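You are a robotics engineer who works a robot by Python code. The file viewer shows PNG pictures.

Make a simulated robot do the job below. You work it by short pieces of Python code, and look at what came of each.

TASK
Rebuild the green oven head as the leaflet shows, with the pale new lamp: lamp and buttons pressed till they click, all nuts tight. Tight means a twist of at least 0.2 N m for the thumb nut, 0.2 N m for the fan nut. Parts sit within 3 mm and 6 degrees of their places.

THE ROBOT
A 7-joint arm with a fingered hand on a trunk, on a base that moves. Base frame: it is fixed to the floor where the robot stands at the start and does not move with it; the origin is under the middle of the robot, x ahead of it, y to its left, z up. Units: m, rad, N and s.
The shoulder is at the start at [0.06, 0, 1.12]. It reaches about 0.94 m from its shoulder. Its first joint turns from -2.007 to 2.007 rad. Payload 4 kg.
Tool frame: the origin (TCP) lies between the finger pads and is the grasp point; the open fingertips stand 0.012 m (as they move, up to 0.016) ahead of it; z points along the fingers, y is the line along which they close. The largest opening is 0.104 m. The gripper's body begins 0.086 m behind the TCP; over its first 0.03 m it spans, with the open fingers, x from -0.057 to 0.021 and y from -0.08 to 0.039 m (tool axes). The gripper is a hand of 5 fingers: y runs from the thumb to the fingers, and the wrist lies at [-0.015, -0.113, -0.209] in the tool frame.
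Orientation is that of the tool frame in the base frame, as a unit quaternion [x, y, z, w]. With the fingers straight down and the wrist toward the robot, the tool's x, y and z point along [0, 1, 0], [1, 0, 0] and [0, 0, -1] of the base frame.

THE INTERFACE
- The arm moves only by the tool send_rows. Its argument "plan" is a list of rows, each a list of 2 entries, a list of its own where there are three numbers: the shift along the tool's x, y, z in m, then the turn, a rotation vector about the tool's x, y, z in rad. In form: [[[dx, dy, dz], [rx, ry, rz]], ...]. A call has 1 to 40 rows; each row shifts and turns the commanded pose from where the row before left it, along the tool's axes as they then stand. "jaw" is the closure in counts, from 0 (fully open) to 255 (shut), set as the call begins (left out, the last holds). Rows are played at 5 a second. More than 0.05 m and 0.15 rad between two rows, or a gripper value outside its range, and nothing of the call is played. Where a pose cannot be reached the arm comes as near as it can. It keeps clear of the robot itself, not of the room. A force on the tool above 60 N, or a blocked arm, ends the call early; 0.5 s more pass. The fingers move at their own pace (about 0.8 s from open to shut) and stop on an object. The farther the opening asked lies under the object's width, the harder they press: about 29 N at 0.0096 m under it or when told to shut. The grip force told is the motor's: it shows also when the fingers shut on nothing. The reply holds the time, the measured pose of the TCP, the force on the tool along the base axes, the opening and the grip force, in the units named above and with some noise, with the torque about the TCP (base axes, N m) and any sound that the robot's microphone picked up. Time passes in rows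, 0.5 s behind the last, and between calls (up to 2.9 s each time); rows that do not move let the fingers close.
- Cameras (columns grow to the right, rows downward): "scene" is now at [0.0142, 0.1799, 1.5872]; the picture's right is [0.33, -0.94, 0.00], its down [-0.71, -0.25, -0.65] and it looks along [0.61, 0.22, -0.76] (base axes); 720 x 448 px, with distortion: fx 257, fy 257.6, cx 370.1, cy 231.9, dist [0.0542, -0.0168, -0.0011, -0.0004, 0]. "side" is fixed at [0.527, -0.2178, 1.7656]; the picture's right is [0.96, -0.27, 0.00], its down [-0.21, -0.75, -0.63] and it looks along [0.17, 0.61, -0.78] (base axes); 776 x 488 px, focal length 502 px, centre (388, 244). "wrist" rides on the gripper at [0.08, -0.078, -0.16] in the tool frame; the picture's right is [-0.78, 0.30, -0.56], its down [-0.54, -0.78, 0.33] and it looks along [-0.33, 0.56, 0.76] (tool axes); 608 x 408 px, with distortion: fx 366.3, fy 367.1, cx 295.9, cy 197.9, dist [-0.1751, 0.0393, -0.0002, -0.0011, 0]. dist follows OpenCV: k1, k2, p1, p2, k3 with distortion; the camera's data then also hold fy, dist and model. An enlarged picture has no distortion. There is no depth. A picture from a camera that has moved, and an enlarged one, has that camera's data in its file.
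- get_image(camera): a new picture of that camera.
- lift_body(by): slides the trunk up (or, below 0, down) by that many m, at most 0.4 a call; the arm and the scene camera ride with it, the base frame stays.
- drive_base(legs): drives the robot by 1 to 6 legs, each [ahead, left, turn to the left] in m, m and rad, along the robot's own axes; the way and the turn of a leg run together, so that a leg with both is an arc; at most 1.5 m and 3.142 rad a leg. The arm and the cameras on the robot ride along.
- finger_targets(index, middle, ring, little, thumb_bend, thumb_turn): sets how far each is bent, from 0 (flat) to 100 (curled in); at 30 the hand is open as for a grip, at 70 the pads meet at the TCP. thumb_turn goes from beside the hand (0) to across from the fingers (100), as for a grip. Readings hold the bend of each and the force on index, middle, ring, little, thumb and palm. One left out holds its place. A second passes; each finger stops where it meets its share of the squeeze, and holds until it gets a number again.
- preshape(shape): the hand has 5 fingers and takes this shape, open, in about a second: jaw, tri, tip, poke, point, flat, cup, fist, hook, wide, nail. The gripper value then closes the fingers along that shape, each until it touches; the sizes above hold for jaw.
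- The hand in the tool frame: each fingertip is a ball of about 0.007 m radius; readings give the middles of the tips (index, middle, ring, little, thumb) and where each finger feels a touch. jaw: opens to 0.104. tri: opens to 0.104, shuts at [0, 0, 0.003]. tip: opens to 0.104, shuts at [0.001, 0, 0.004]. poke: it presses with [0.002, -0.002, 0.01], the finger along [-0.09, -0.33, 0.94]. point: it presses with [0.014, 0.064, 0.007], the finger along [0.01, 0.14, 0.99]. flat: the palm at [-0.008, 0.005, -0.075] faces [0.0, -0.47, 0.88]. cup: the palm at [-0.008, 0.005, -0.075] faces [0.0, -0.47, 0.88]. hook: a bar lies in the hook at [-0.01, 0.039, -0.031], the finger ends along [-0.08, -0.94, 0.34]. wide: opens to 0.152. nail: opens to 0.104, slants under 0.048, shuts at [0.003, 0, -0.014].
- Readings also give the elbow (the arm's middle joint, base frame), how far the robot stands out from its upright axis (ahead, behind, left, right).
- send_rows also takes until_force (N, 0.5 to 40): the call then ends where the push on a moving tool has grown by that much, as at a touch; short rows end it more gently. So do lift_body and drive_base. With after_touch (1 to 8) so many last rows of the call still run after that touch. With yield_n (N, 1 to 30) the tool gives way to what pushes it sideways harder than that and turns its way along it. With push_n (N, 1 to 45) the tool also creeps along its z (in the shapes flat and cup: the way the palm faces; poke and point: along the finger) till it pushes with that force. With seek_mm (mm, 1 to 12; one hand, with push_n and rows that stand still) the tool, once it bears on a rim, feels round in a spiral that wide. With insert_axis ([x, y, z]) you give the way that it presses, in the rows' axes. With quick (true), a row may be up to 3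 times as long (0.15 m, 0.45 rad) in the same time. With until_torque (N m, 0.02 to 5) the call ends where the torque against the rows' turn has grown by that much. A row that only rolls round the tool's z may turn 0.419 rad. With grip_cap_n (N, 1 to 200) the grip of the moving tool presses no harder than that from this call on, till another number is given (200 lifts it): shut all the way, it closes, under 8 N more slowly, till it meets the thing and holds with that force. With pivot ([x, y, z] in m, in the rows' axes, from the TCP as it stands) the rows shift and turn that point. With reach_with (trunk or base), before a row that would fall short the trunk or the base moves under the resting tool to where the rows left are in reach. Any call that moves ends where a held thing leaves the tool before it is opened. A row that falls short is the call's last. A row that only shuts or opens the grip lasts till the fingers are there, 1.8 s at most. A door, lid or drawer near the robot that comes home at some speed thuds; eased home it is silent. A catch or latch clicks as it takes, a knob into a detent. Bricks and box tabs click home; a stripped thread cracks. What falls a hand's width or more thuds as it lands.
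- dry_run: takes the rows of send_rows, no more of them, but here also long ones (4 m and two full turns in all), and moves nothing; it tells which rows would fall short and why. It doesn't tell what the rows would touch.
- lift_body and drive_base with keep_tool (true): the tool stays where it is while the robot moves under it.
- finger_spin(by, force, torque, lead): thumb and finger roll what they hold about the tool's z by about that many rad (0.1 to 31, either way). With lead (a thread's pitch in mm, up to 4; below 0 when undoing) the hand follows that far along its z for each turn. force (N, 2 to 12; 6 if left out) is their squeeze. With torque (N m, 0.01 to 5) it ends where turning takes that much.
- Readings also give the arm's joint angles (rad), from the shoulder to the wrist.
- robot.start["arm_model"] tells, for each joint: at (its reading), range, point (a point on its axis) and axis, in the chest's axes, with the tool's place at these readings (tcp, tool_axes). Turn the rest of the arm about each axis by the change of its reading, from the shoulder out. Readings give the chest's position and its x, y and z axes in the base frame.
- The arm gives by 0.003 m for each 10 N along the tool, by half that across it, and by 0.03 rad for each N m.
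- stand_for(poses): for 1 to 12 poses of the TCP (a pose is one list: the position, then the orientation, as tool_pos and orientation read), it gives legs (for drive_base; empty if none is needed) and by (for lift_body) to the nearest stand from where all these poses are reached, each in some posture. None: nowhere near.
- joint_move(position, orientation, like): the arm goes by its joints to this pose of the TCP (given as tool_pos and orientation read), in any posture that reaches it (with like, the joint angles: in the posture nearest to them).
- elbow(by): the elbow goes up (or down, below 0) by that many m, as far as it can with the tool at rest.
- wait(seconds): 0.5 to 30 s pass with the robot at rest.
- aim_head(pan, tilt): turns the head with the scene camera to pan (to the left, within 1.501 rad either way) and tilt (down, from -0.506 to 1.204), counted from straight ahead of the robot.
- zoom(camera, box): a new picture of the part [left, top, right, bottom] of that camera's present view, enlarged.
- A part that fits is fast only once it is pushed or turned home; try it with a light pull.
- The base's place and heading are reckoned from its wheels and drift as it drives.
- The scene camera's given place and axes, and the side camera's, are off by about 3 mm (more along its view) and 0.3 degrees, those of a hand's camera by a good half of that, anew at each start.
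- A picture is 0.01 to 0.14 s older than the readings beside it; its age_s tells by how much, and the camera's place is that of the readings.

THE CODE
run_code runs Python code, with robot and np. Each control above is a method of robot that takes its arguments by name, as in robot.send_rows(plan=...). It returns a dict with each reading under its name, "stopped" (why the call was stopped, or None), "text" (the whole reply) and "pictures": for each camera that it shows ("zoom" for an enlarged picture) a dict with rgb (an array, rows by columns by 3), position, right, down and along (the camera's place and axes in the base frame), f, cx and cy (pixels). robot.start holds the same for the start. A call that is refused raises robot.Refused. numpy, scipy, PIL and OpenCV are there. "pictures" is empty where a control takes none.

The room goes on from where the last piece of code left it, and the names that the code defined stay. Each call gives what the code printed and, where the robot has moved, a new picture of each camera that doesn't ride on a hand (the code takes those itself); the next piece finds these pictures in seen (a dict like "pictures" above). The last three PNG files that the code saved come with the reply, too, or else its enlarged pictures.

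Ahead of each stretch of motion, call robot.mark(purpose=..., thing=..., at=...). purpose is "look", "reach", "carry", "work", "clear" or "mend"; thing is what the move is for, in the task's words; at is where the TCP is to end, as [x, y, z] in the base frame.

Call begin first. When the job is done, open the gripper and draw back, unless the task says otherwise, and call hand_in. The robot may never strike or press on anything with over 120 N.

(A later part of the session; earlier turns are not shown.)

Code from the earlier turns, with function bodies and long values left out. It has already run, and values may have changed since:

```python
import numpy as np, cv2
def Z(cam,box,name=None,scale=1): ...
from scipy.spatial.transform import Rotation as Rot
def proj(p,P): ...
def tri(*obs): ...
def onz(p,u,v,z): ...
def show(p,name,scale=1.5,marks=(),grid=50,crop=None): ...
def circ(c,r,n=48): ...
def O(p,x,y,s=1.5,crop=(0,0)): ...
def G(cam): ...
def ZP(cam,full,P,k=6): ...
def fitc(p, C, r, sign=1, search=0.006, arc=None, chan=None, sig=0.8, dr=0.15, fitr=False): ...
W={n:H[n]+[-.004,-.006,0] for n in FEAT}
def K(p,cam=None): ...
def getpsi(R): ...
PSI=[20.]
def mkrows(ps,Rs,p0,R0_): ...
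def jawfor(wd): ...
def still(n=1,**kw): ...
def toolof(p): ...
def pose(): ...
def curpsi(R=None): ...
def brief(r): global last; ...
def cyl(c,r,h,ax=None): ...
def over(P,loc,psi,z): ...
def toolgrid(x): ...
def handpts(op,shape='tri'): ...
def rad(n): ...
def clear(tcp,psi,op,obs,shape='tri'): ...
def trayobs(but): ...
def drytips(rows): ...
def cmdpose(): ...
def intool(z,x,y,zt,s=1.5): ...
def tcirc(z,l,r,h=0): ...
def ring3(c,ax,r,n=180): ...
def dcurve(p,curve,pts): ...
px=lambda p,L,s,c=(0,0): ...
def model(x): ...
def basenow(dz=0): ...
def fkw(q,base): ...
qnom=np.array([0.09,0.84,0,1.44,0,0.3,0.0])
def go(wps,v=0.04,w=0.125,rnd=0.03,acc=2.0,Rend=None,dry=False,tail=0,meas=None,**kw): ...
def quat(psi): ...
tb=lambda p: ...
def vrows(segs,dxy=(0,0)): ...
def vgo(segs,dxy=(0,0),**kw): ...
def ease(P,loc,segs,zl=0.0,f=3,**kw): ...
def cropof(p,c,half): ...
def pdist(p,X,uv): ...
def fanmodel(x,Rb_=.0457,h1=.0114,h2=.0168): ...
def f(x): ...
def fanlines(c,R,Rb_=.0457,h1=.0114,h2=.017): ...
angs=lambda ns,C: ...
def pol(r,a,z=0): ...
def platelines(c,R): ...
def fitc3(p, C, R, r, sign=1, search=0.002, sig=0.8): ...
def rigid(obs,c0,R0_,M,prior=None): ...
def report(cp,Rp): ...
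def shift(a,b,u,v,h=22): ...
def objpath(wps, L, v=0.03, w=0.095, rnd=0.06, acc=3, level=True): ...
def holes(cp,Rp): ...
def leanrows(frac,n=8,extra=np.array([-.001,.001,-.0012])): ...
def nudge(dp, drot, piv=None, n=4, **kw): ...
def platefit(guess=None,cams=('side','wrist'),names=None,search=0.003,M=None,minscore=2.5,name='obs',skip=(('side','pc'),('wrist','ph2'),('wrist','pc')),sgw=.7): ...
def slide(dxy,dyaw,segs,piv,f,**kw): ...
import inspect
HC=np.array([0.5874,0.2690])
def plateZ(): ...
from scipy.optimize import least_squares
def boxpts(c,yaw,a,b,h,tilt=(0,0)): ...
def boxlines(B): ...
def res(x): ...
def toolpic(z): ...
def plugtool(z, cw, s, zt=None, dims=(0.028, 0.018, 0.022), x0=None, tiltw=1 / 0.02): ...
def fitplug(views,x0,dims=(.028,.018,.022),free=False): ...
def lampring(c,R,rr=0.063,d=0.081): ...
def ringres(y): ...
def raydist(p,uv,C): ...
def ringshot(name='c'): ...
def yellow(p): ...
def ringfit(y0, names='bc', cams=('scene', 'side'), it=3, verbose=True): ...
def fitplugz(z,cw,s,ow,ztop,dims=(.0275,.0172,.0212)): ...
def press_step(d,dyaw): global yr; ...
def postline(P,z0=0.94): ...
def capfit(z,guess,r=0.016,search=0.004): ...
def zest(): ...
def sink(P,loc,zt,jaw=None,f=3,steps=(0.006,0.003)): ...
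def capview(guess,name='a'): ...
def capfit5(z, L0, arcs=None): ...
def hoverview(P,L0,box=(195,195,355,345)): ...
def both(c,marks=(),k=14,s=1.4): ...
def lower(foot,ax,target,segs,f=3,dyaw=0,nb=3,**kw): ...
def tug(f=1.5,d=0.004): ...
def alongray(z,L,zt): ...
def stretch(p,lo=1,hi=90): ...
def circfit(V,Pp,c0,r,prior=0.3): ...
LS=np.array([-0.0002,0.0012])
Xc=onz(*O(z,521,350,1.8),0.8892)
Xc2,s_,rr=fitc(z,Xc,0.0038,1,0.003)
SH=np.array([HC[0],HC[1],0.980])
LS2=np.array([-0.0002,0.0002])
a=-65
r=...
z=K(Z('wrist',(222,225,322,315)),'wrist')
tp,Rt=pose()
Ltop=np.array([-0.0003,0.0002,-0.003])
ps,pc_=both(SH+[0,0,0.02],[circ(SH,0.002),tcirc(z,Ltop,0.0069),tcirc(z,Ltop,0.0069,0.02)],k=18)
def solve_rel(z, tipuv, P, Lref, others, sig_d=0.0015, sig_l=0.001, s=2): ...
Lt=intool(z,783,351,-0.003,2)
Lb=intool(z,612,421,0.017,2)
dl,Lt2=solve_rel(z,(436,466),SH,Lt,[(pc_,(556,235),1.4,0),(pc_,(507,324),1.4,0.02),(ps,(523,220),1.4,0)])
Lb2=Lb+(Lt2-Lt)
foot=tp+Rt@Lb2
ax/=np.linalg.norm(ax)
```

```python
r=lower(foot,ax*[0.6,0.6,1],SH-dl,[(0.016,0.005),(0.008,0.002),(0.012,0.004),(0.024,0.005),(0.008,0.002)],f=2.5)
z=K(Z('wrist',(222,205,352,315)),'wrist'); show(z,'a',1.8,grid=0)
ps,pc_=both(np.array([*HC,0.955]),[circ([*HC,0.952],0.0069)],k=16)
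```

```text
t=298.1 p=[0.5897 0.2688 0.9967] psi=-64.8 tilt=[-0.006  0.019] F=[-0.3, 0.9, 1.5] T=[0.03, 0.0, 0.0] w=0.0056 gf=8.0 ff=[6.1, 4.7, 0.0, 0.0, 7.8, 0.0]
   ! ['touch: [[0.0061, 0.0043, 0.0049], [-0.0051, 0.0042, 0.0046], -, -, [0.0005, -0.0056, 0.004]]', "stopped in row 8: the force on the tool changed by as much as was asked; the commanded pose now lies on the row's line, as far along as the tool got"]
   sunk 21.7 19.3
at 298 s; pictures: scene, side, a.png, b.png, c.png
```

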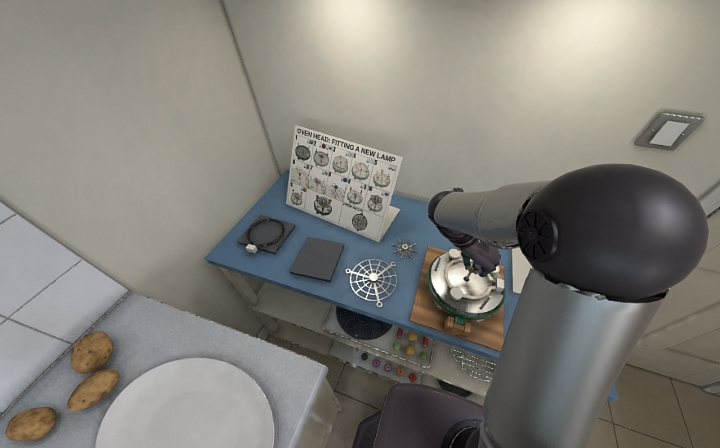

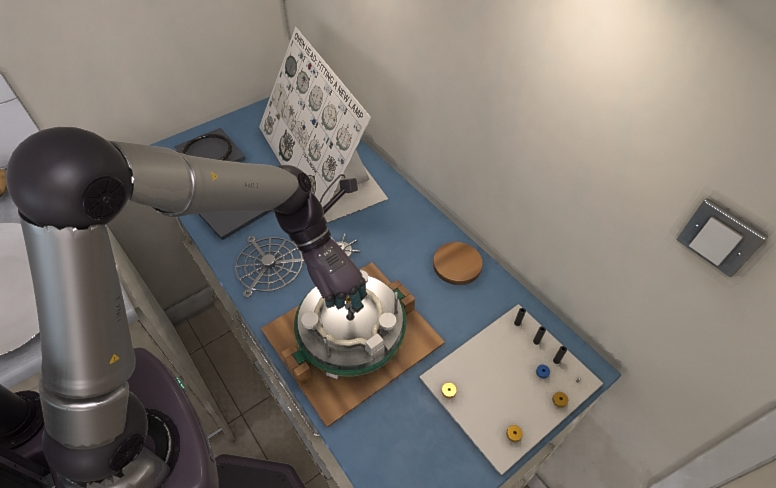

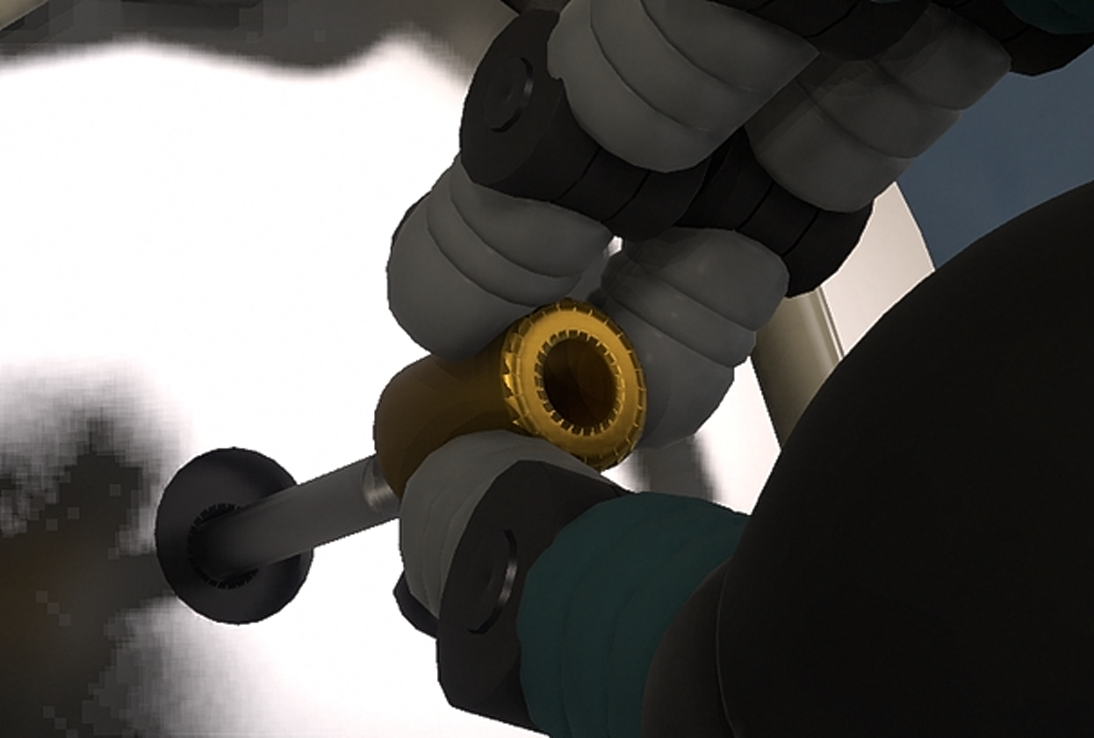

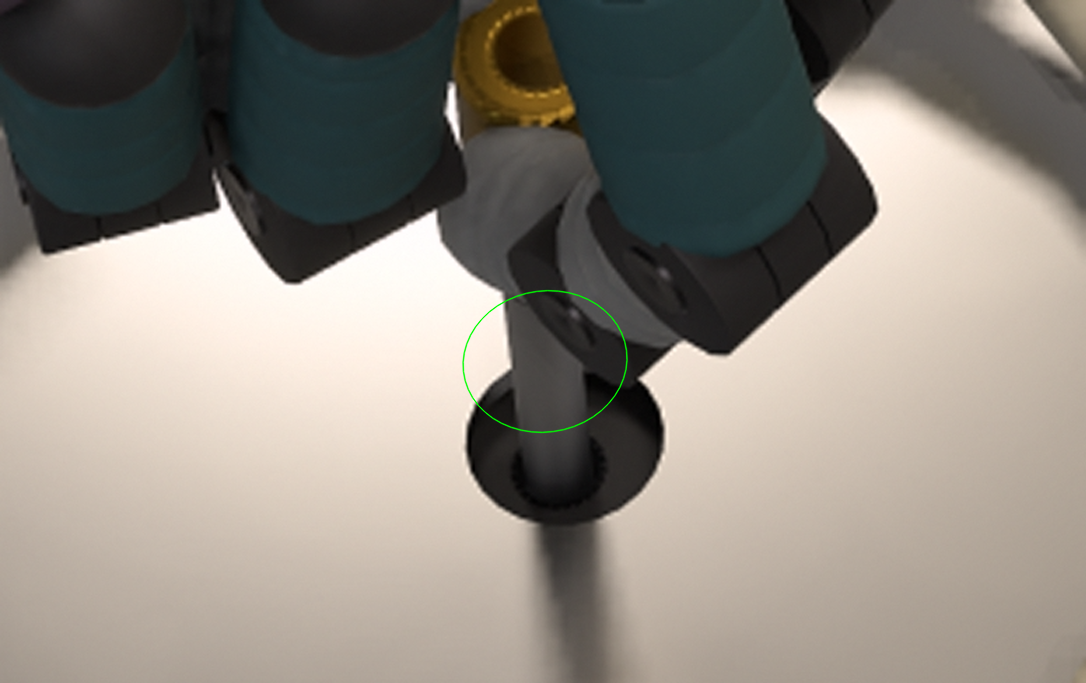

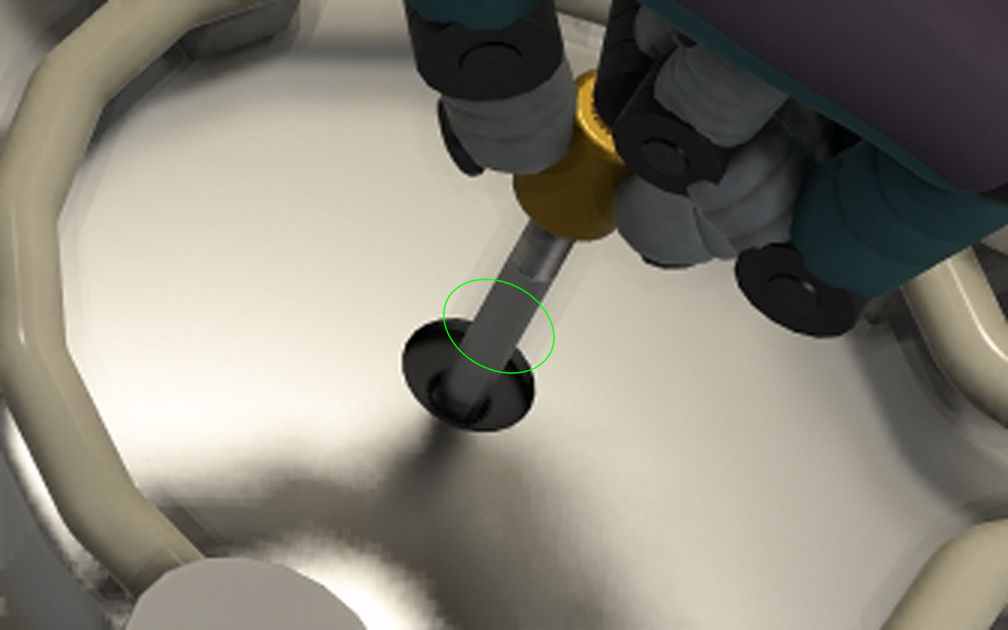

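```python
def yel(p): 
    f=p['rgb'].astype(float); return f[...,0]-f[...,2]
Xs,s_,_=fitc(pc_,SH,0.0068,-1,0.004,arc=(90,280),chan=(1,0,-1)); print('scene',((Xs-SH)*1000).round(2),s_)
tp,Rt=pose(); Xw,s_,_=fitc(z,SH,0.0068,1,0.004,arc=(20,110)); print('wrist',((Xw-SH)*1000).round(2),s_)
hubw,s_,_=fitc(z,[*HC,0.936],0.0084,1,0.004); hubs,s2_,_=fitc(pc_,[*HC,0.936],0.0084,1,0.004); print('plate hole w/s',hubw,hubs)
show(pc_,'c',1.4,grid=0,marks=[circ(Xs,0.0068),circ(SH,0.003),circ(SH-[0,0,0.012],0.003)])
show(z,'a',1.8,grid=0,marks=[circ(Xw,0.0068),circ(SH,0.003),circ(SH-[0,0,0.012],0.003),circ(hubw,0.0084)])
print(tp,cmdpose()[0])
```

```text
scene [2.79 0.55 0.  ] 2.540535998252833
wrist [3.09 0.67 0.  ] 6.66369399842059
plate hole w/s [0.5889 0.269  0.936 ] [0.5898 0.2695 0.936 ]
[0.5898 0.2696 0.9963] [0.5884 0.2696 0.9963]
at 298 s; pictures: scene, side, c.png, a.png
```

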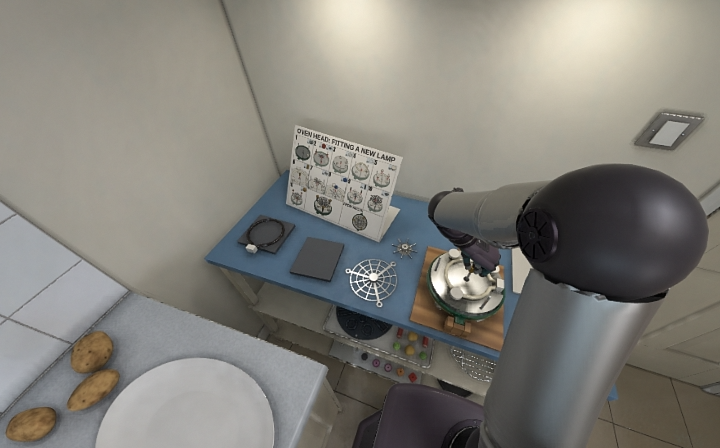

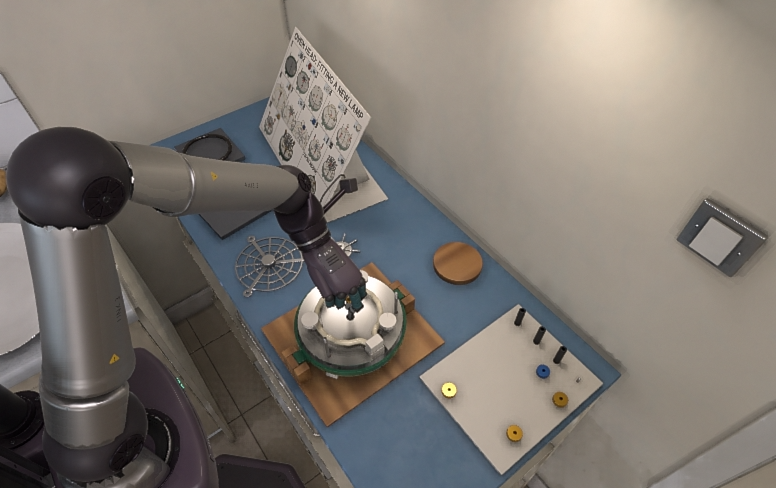

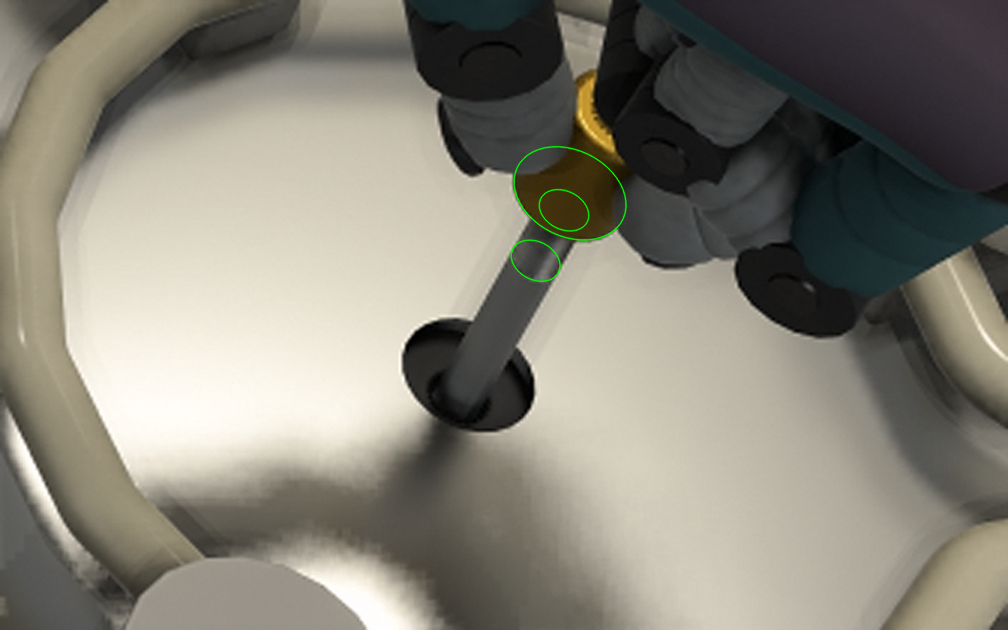

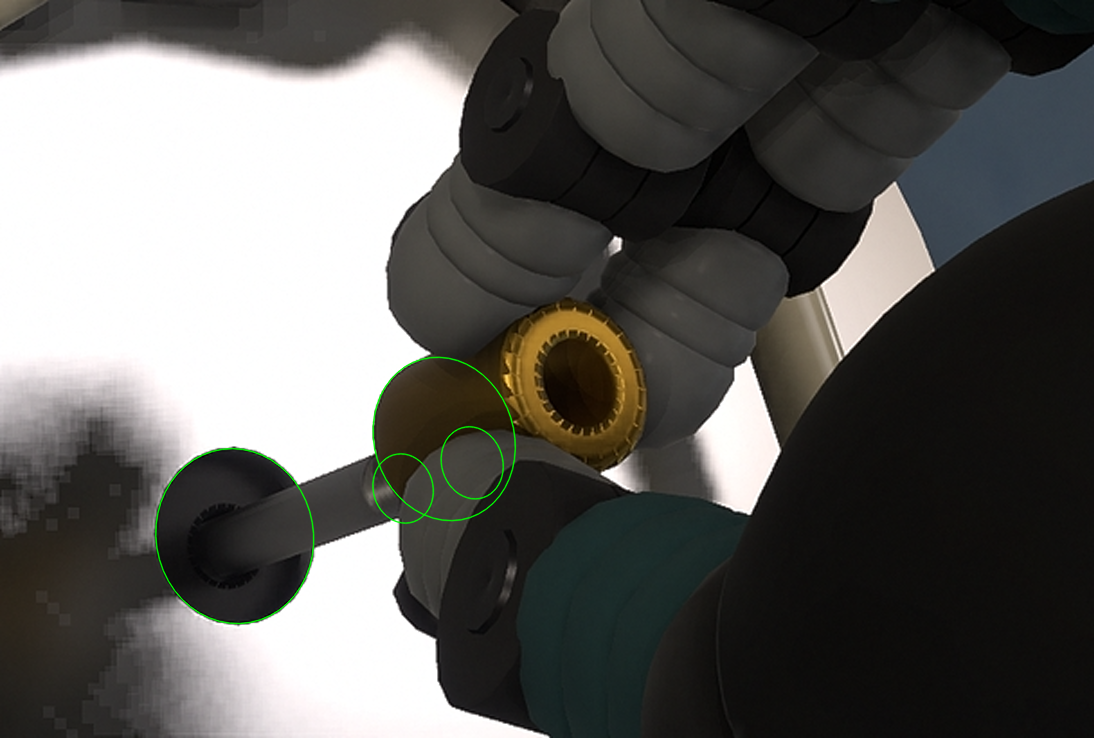

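```python
top=onz(*O(z,579,382,1.8),1.0); ax=(Xw-top)/0.02; print(ax)
foot=np.array([SH[0]+0.0023,SH[1]+0.0004,0.98])
def lower2(foot,ax,target,up,segs,f=2.5,**kw):
    pc,Rc=cmdpose(); pm,Rm=pose(); B=np.array(foot)+(pc-pm); rv=np.array([-ax[1],ax[0],0]); dxy=np.array(target[:2])-foot[:2]; ps=[];Rs=[]
    seq=[(0,-up),(0.6,-up),(1,-up)]; zz=-up
    for d,step in segs:
        n=max(1,int(np.ceil(abs(d)/step-1e-6)))
        for i in range(n): zz+=d/n; seq.append((1,zz))
    for t,zz in seq:
        Q=Rot.from_rotvec(rv*t).as_matrix(); ps.append(B+Q@(pc-B)+np.r_[dxy,0]*t-[0,0,zz]); Rs.append(Q@Rc)
    rows=mkrows(ps,Rs,pc,Rc); t=robot.dry_run(plan=rows)['text']
    if not t.startswith('every'): raise RuntimeError(t)
    z0=last['tool_pos'][2]; r=brief(robot.send_rows(plan=rows,until_force=f,**kw)); print('   sunk',round((z0-r['tool_pos'][2])*1000,1),round((pm[2]-pose()[0][2])*1000,1)); return r
r=lower2(foot,ax*[.7,.7,1],SH,0.002,[(0.006,0.0015),(0.012,0.004),(0.024,0.005),(0.008,0.002)],f=3.2)
z=K(Z('wrist',(222,205,352,315)),'wrist'); show(z,'a',1.8,grid=0)
ps,pc_=both(np.array([*HC,0.955]),[circ([*HC,0.952],0.0069)],k=16)
```

```text
[ 0.0013  0.0339 -1.    ]
t=300.8 p=[0.5859 0.2694 0.9844] psi=-64.7 tilt=[-0.028  0.004] F=[0.7, -0.3, 0.2] T=[-0.01, 0.0, -0.01] w=0.0048 gf=8.0 ff=[5.7, 4.4, 0.1, 0.0, 7.5, 0.1]
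   ! ['touch: [[0.0057, 0.0037, 0.0036], [-0.0051, 0.005, 0.0043], -, -, [0.0005, -0.0062, 0.0031]]', "stopped in row 11: the force on the tool changed by as much as was asked; the commanded pose now lies on the row's line, as far along as the tool got"]
   sunk 12.3 12.0
at 301 s; pictures: scene, side, a.png, b.png, c.png
```

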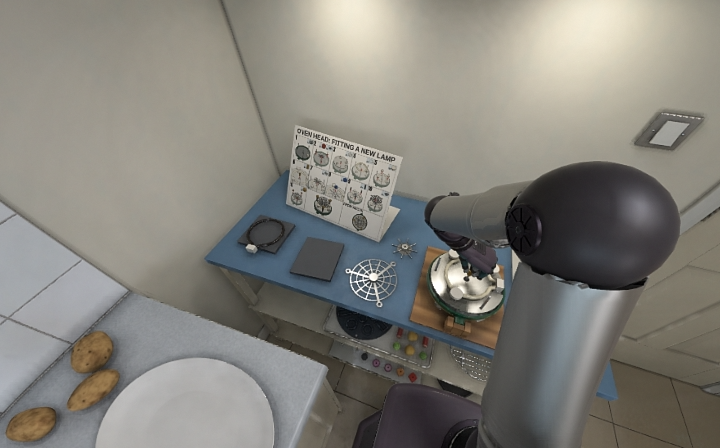

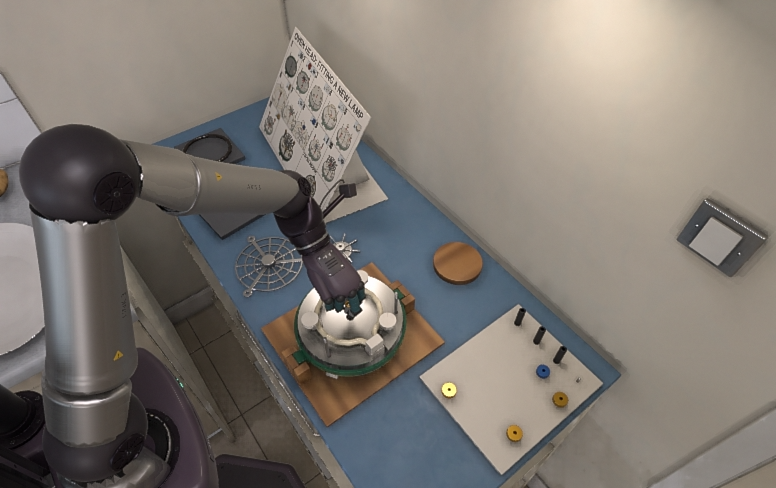

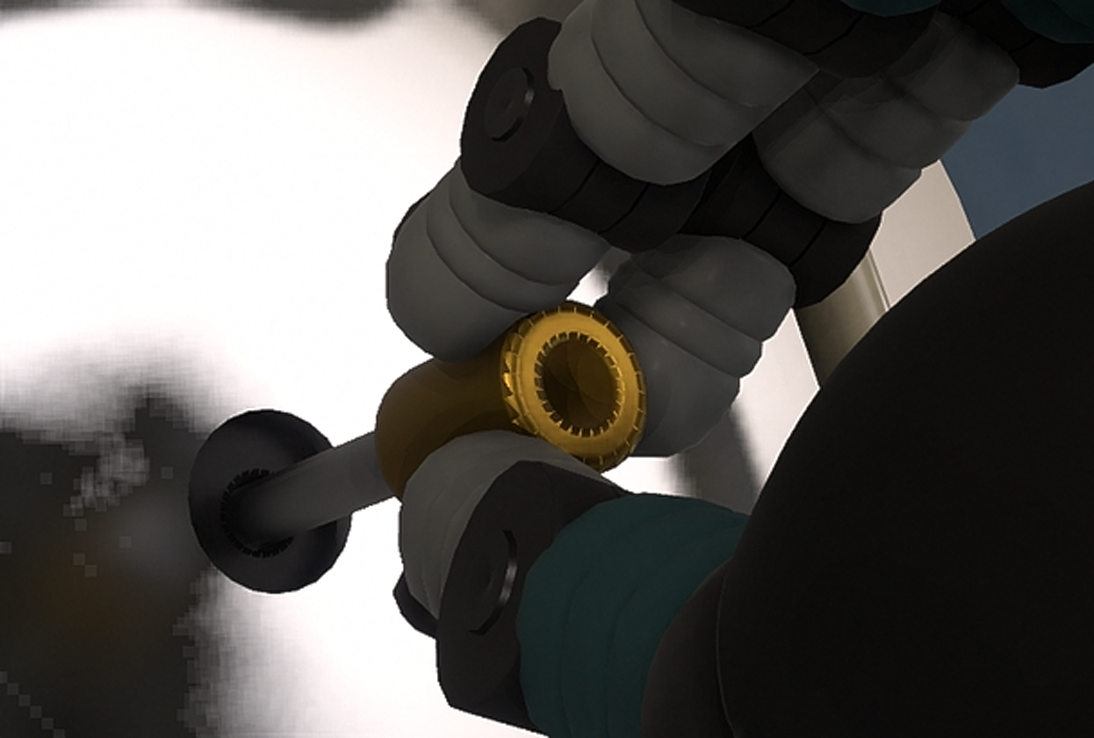

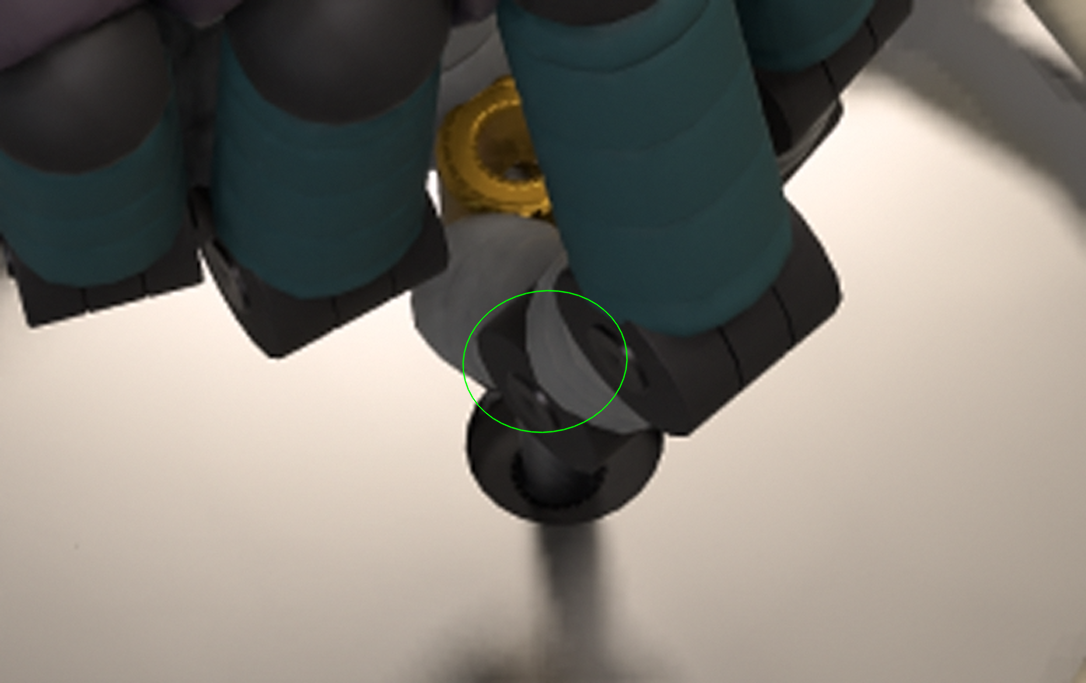

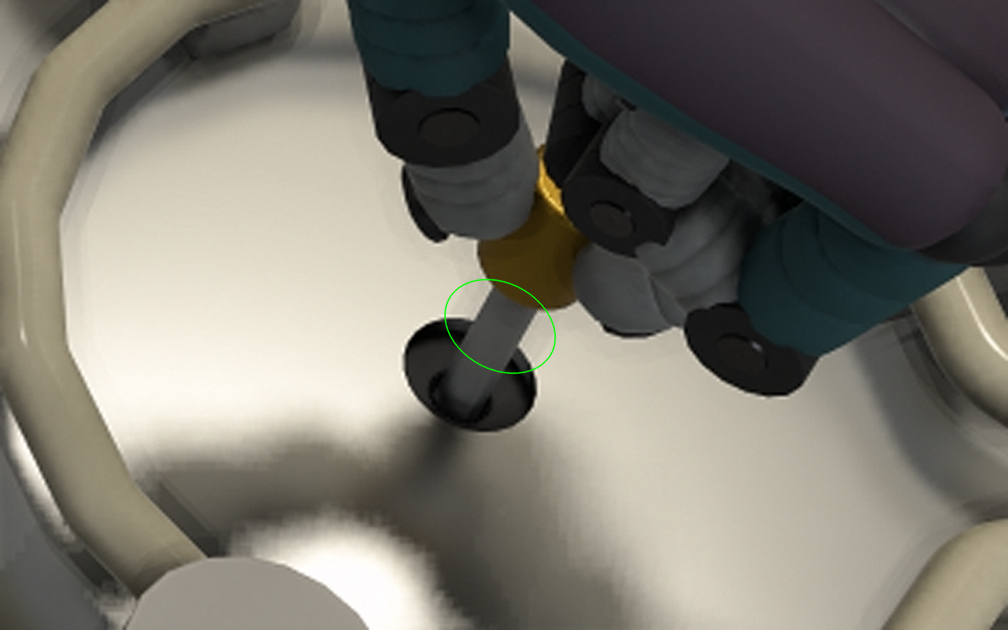

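```python
Xs,s_,_=fitc(pc_,SH-[0,0,0.012],0.0068,-1,0.004,arc=(90,280),chan=(1,0,-1)); print('scene',((Xs-SH)*1000).round(2),s_)
dxy=np.clip((SH-Xs)[:2],-0.001,0.001)*0.5+np.array([0.0005,0])
print(dxy)
r=slide(dxy,-6,[(-0.0005,0.001),(0.004,0.0015),(0.024,0.005),(0.009,0.002)],piv=[SH[0],SH[1],0.97],f=3.2); PSI[0]=curpsi()
z=K(Z('wrist',(222,205,352,315)),'wrist'); show(z,'a',1.8,grid=0)
ps,pc_=both(np.array([*HC,0.955]),[circ([*HC,0.952],0.0069)],k=16)
```

```text
scene [ -0.43   0.12 -12.  ] 2.6459316377380233
[ 0.0007 -0.0001]
t=304.4 p=[0.587  0.2694 0.9507] psi=-71.0 tilt=[-0.031  0.005] F=[-0.1, 0.6, 0.4] T=[-0.01, 0.0, -0.01] w=0.0047 gf=8.7 ff=[5.7, 4.4, 0.0, 0.0, 7.6, 0.1]
   ! ['touch: [[0.0056, 0.004, 0.0039], [-0.0056, 0.0047, 0.0039], -, -, [0.0, -0.0062, 0.0029]]', "stopped in row 14: the force on the tool changed by as much as was asked; the commanded pose now lies on the row's line, as far along as the tool got"]
at 304 s; pictures: scene, side, a.png, b.png, c.png
```

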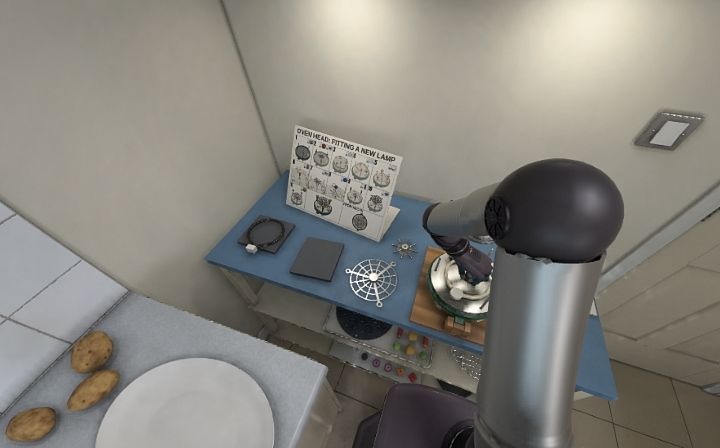

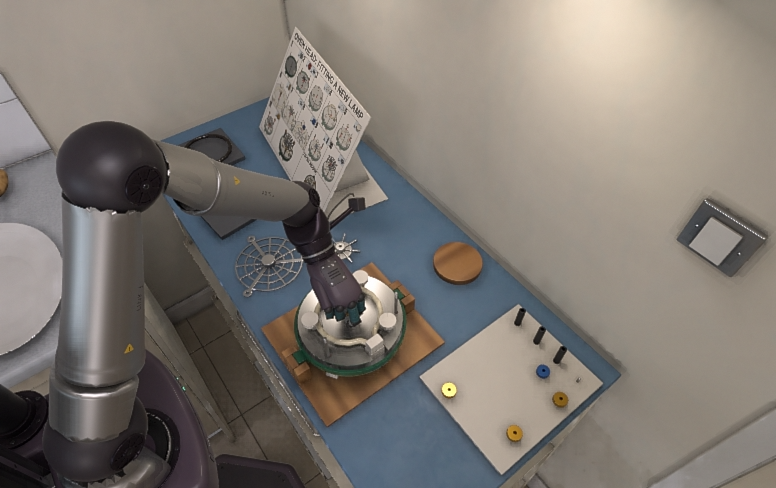

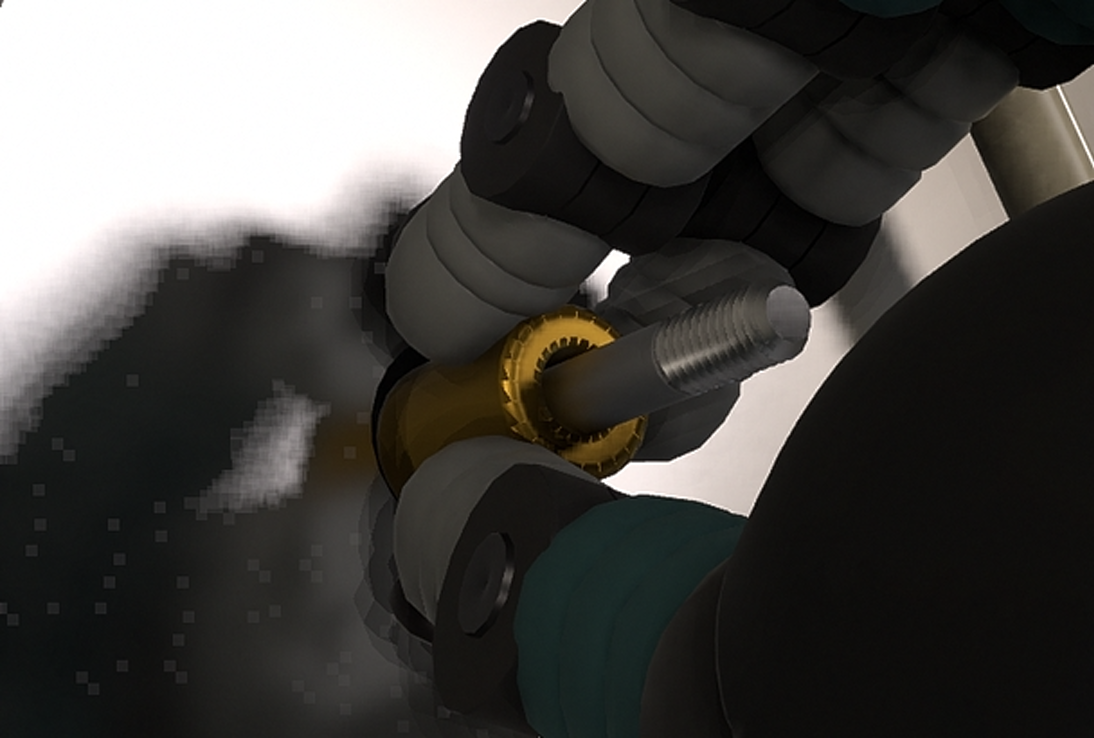

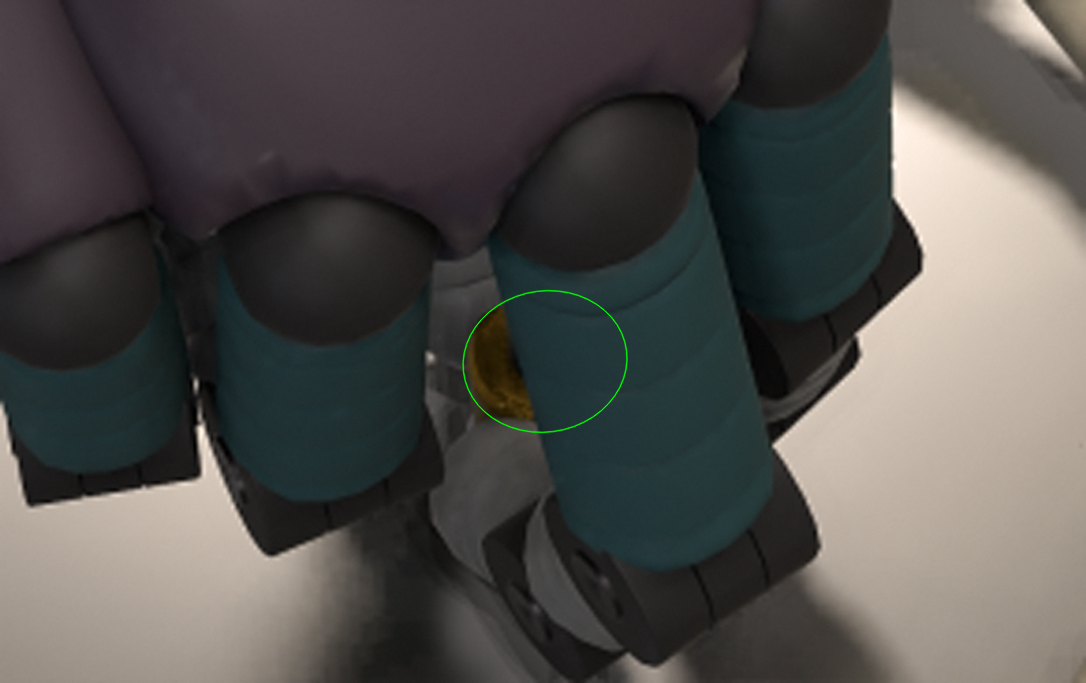

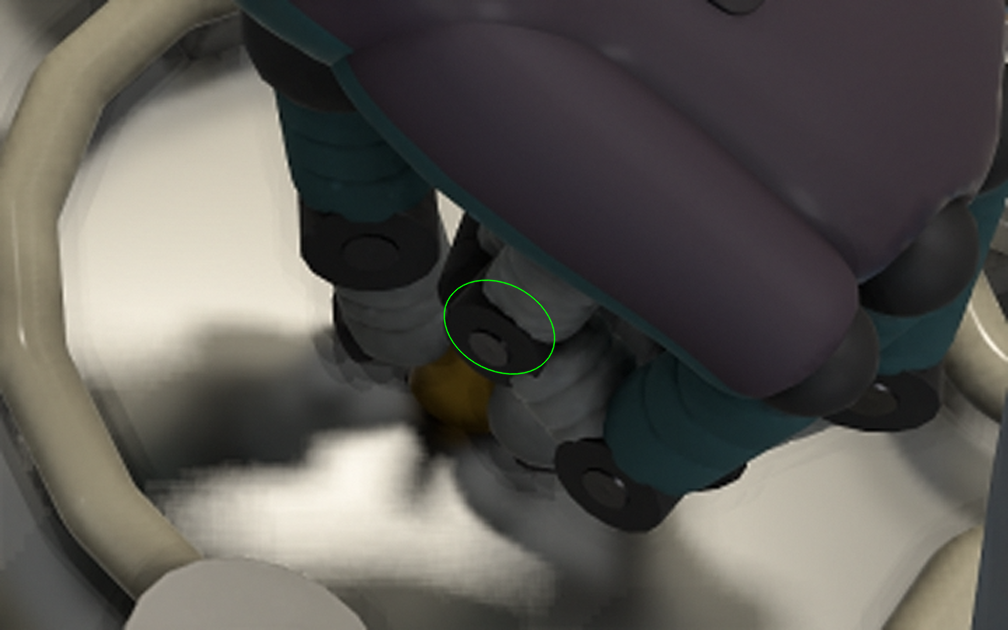

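```python
w=K(G('wrist'),'wrist'); zt=K(ZP('wrist',w,SH-[0,0,0.006],14)); show(stretch(zt,1,99),'a',2,grid=0)
sf=W['sf']; p1=K(ZP('scene',K(G('scene'),'scene'),sf,16)); show(p1,'c',1.6,grid=0,marks=[circ(sf,0.0105)])
p2=K(ZP('side',K(G('side'),'side'),sf,12)); show(p2,'b',1.4,grid=0,marks=[circ(sf,0.0105)])
```

```text
at 304 s; pictures: a.png, c.png, b.png
```

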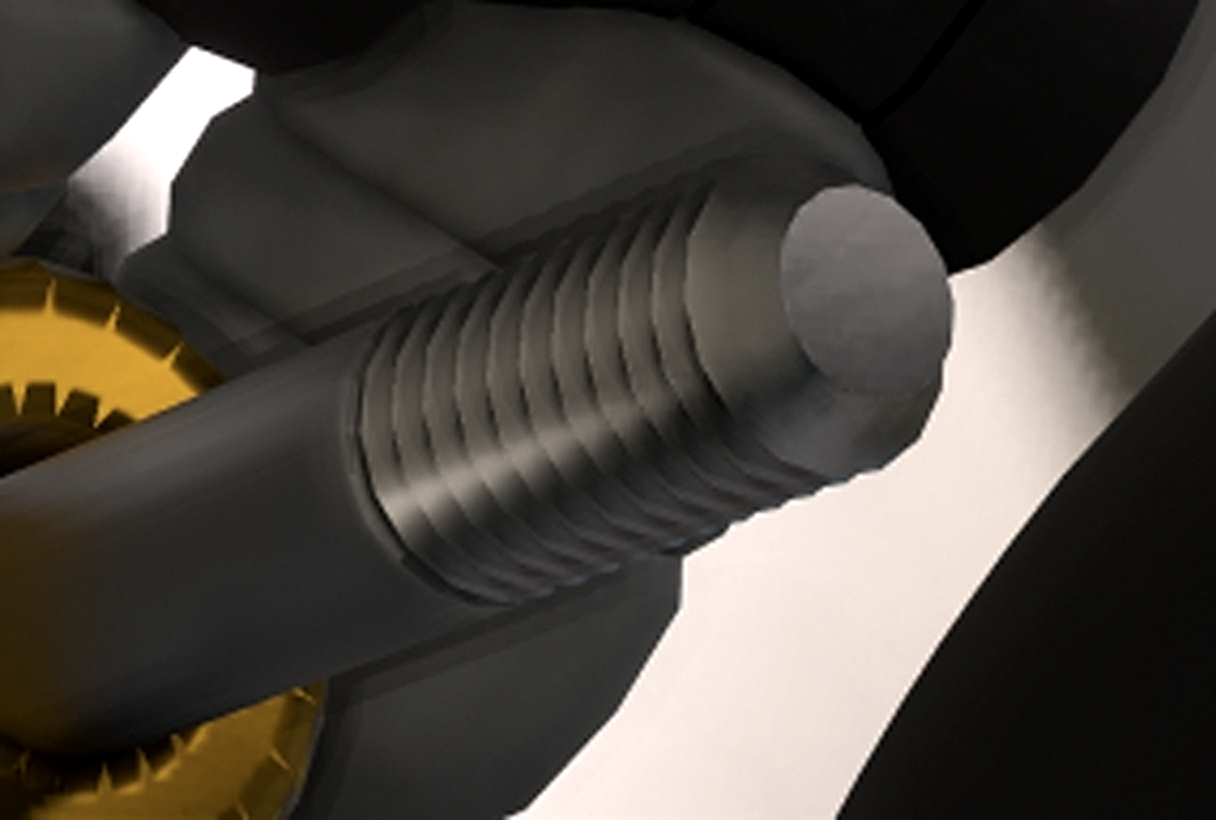

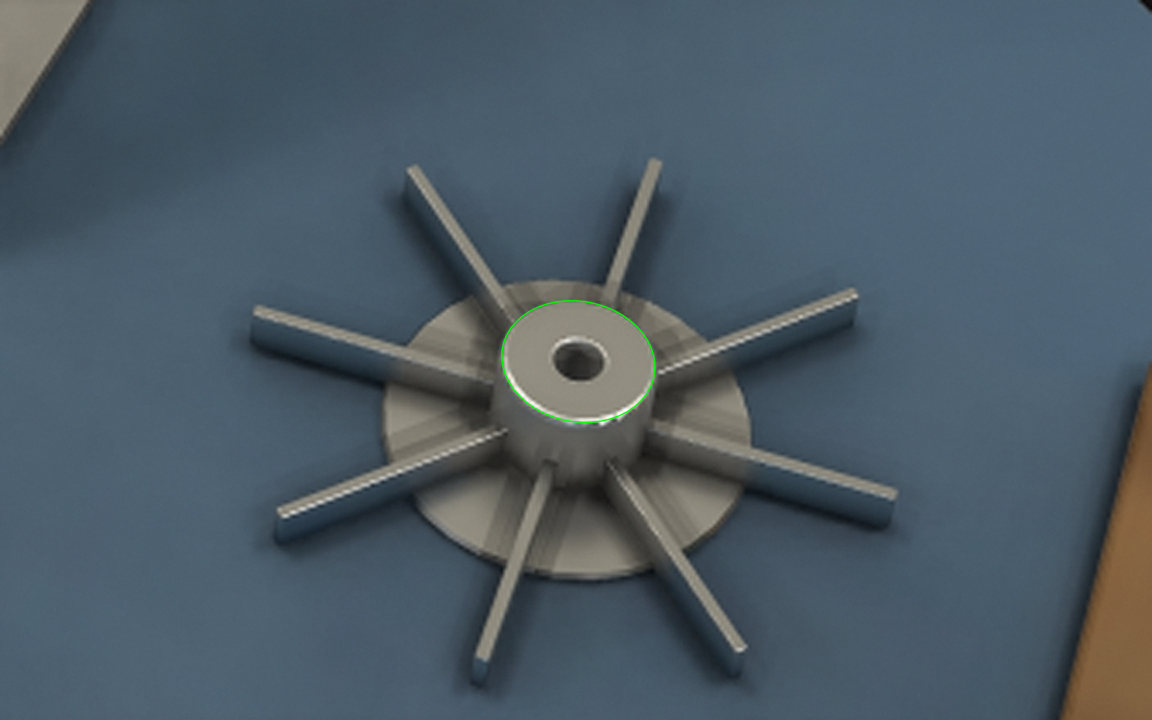

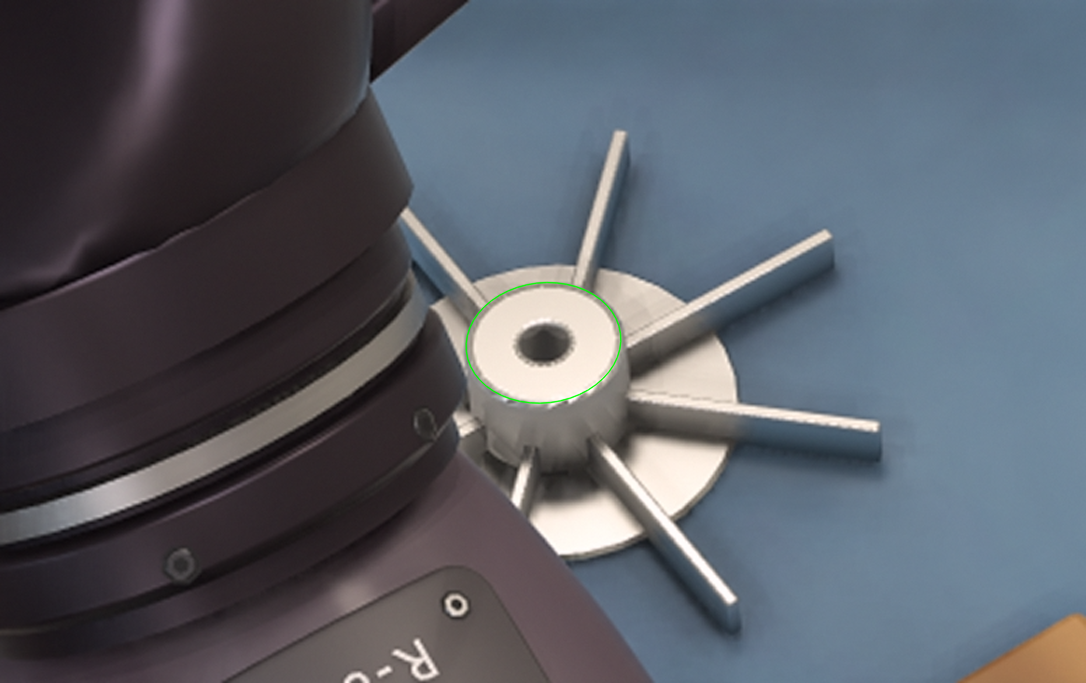

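```python
robot.mark(purpose='clear',thing='brass sleeve',at=[0.587,0.269,1.04])
r=still(1,jaw=jawfor(0.02))
for a_,b_ in(((411,168),(620,133)),((655,160),(829,233)),((855,291),(879,426)),((895,491),(731,602))):
    X,e=tri(O(p1,*a_,1.6),O(p2,*b_,1.4)); print(X.round(4),np.round(e[0]*1000,1),np.degrees(np.arctan2(*(X-sf)[1::-1])).round(1),np.linalg.norm((X-sf)[:2]).round(4))
print(tri(O(p1,579,359,1.6),O(p2,544,342,1.4)))
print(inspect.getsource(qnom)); 
tp,Rt=pose()
for a in(-1.3,-46.3,43.7):
    go([[tp[0],tp[1],1.045,-71],[sf[0],sf[1]-0.03,1.03,a],[sf[0],sf[1],0.875,a]],v=0.035,rnd=0.035,dry=True)
z=K(Z('wrist',(222,205,352,315)),'wrist'); show(z,'a',1.8,grid=0)
```

```text
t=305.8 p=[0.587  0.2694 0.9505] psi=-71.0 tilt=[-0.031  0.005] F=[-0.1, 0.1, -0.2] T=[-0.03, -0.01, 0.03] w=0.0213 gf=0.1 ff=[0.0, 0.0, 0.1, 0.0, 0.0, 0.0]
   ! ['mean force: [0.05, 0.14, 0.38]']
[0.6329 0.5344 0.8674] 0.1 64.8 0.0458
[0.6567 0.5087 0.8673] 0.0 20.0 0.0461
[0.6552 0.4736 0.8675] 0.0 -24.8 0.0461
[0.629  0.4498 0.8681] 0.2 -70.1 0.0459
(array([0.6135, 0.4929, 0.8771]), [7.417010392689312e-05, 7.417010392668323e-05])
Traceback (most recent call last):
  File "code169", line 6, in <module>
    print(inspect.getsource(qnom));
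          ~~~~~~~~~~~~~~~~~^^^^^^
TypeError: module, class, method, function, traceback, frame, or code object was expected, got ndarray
at 306 s; pictures: scene, side
```

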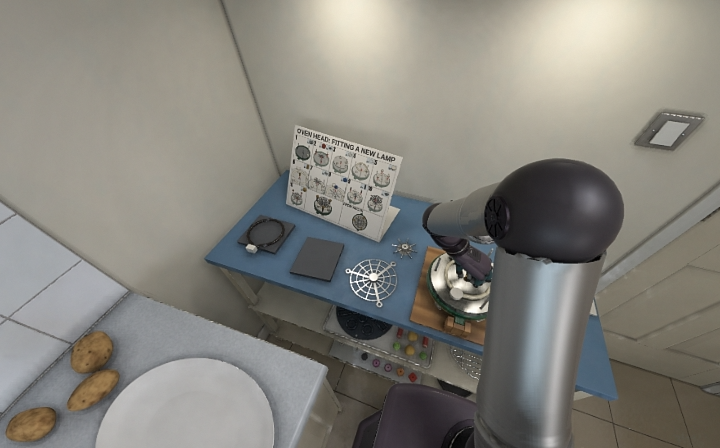

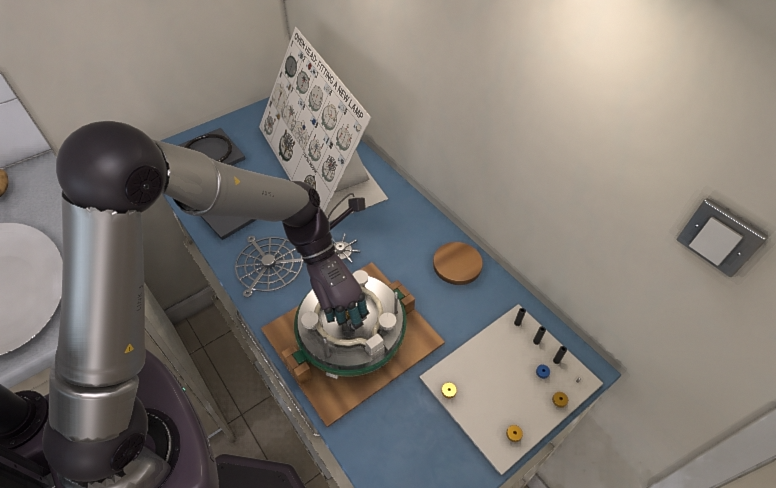

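```python
print(qnom)
tp,Rt=pose()
for a in(-2.5,-47.5,42.5):
    go([[tp[0],tp[1],1.045,-71],[sf[0],sf[1]-0.03,1.03,a],[sf[0],sf[1],0.875,a]],v=0.035,rnd=0.035,dry=True)
z=K(Z('wrist',(222,205,352,315)),'wrist'); show(z,'a',1.8,grid=0)
```

```text
[0.09 0.84 0.   1.44 0.   0.3  0.  ]
18 every row is in reach
fingertips at the last pose, as now bent (base frame): [[0.631, 0.502, 0.871], [0.63, 0.484, 0.871], [0.605, 0.469, 0.931], [0.604, 0.458, 0.937], [0.595, 0.494, 0.872]]
14 every row is in reach
fingertips at the last pose, as now bent (base frame): [[0.631, 0.487, 0.871], [0.618, 0.475, 0.871], [0.59, 0.482, 0.931], [0.581, 0.475, 0.937], [0.601, 0.507, 0.872]]
24 every row is in reach
fingertips at the last pose, as now bent (base frame): [[0.62, 0.511, 0.871], [0.632, 0.498, 0.871], [0.625, 0.47, 0.931], [0.632, 0.461, 0.937], [0.6, 0.481, 0.872]]
at 306 s; pictures: scene, side, a.png
```

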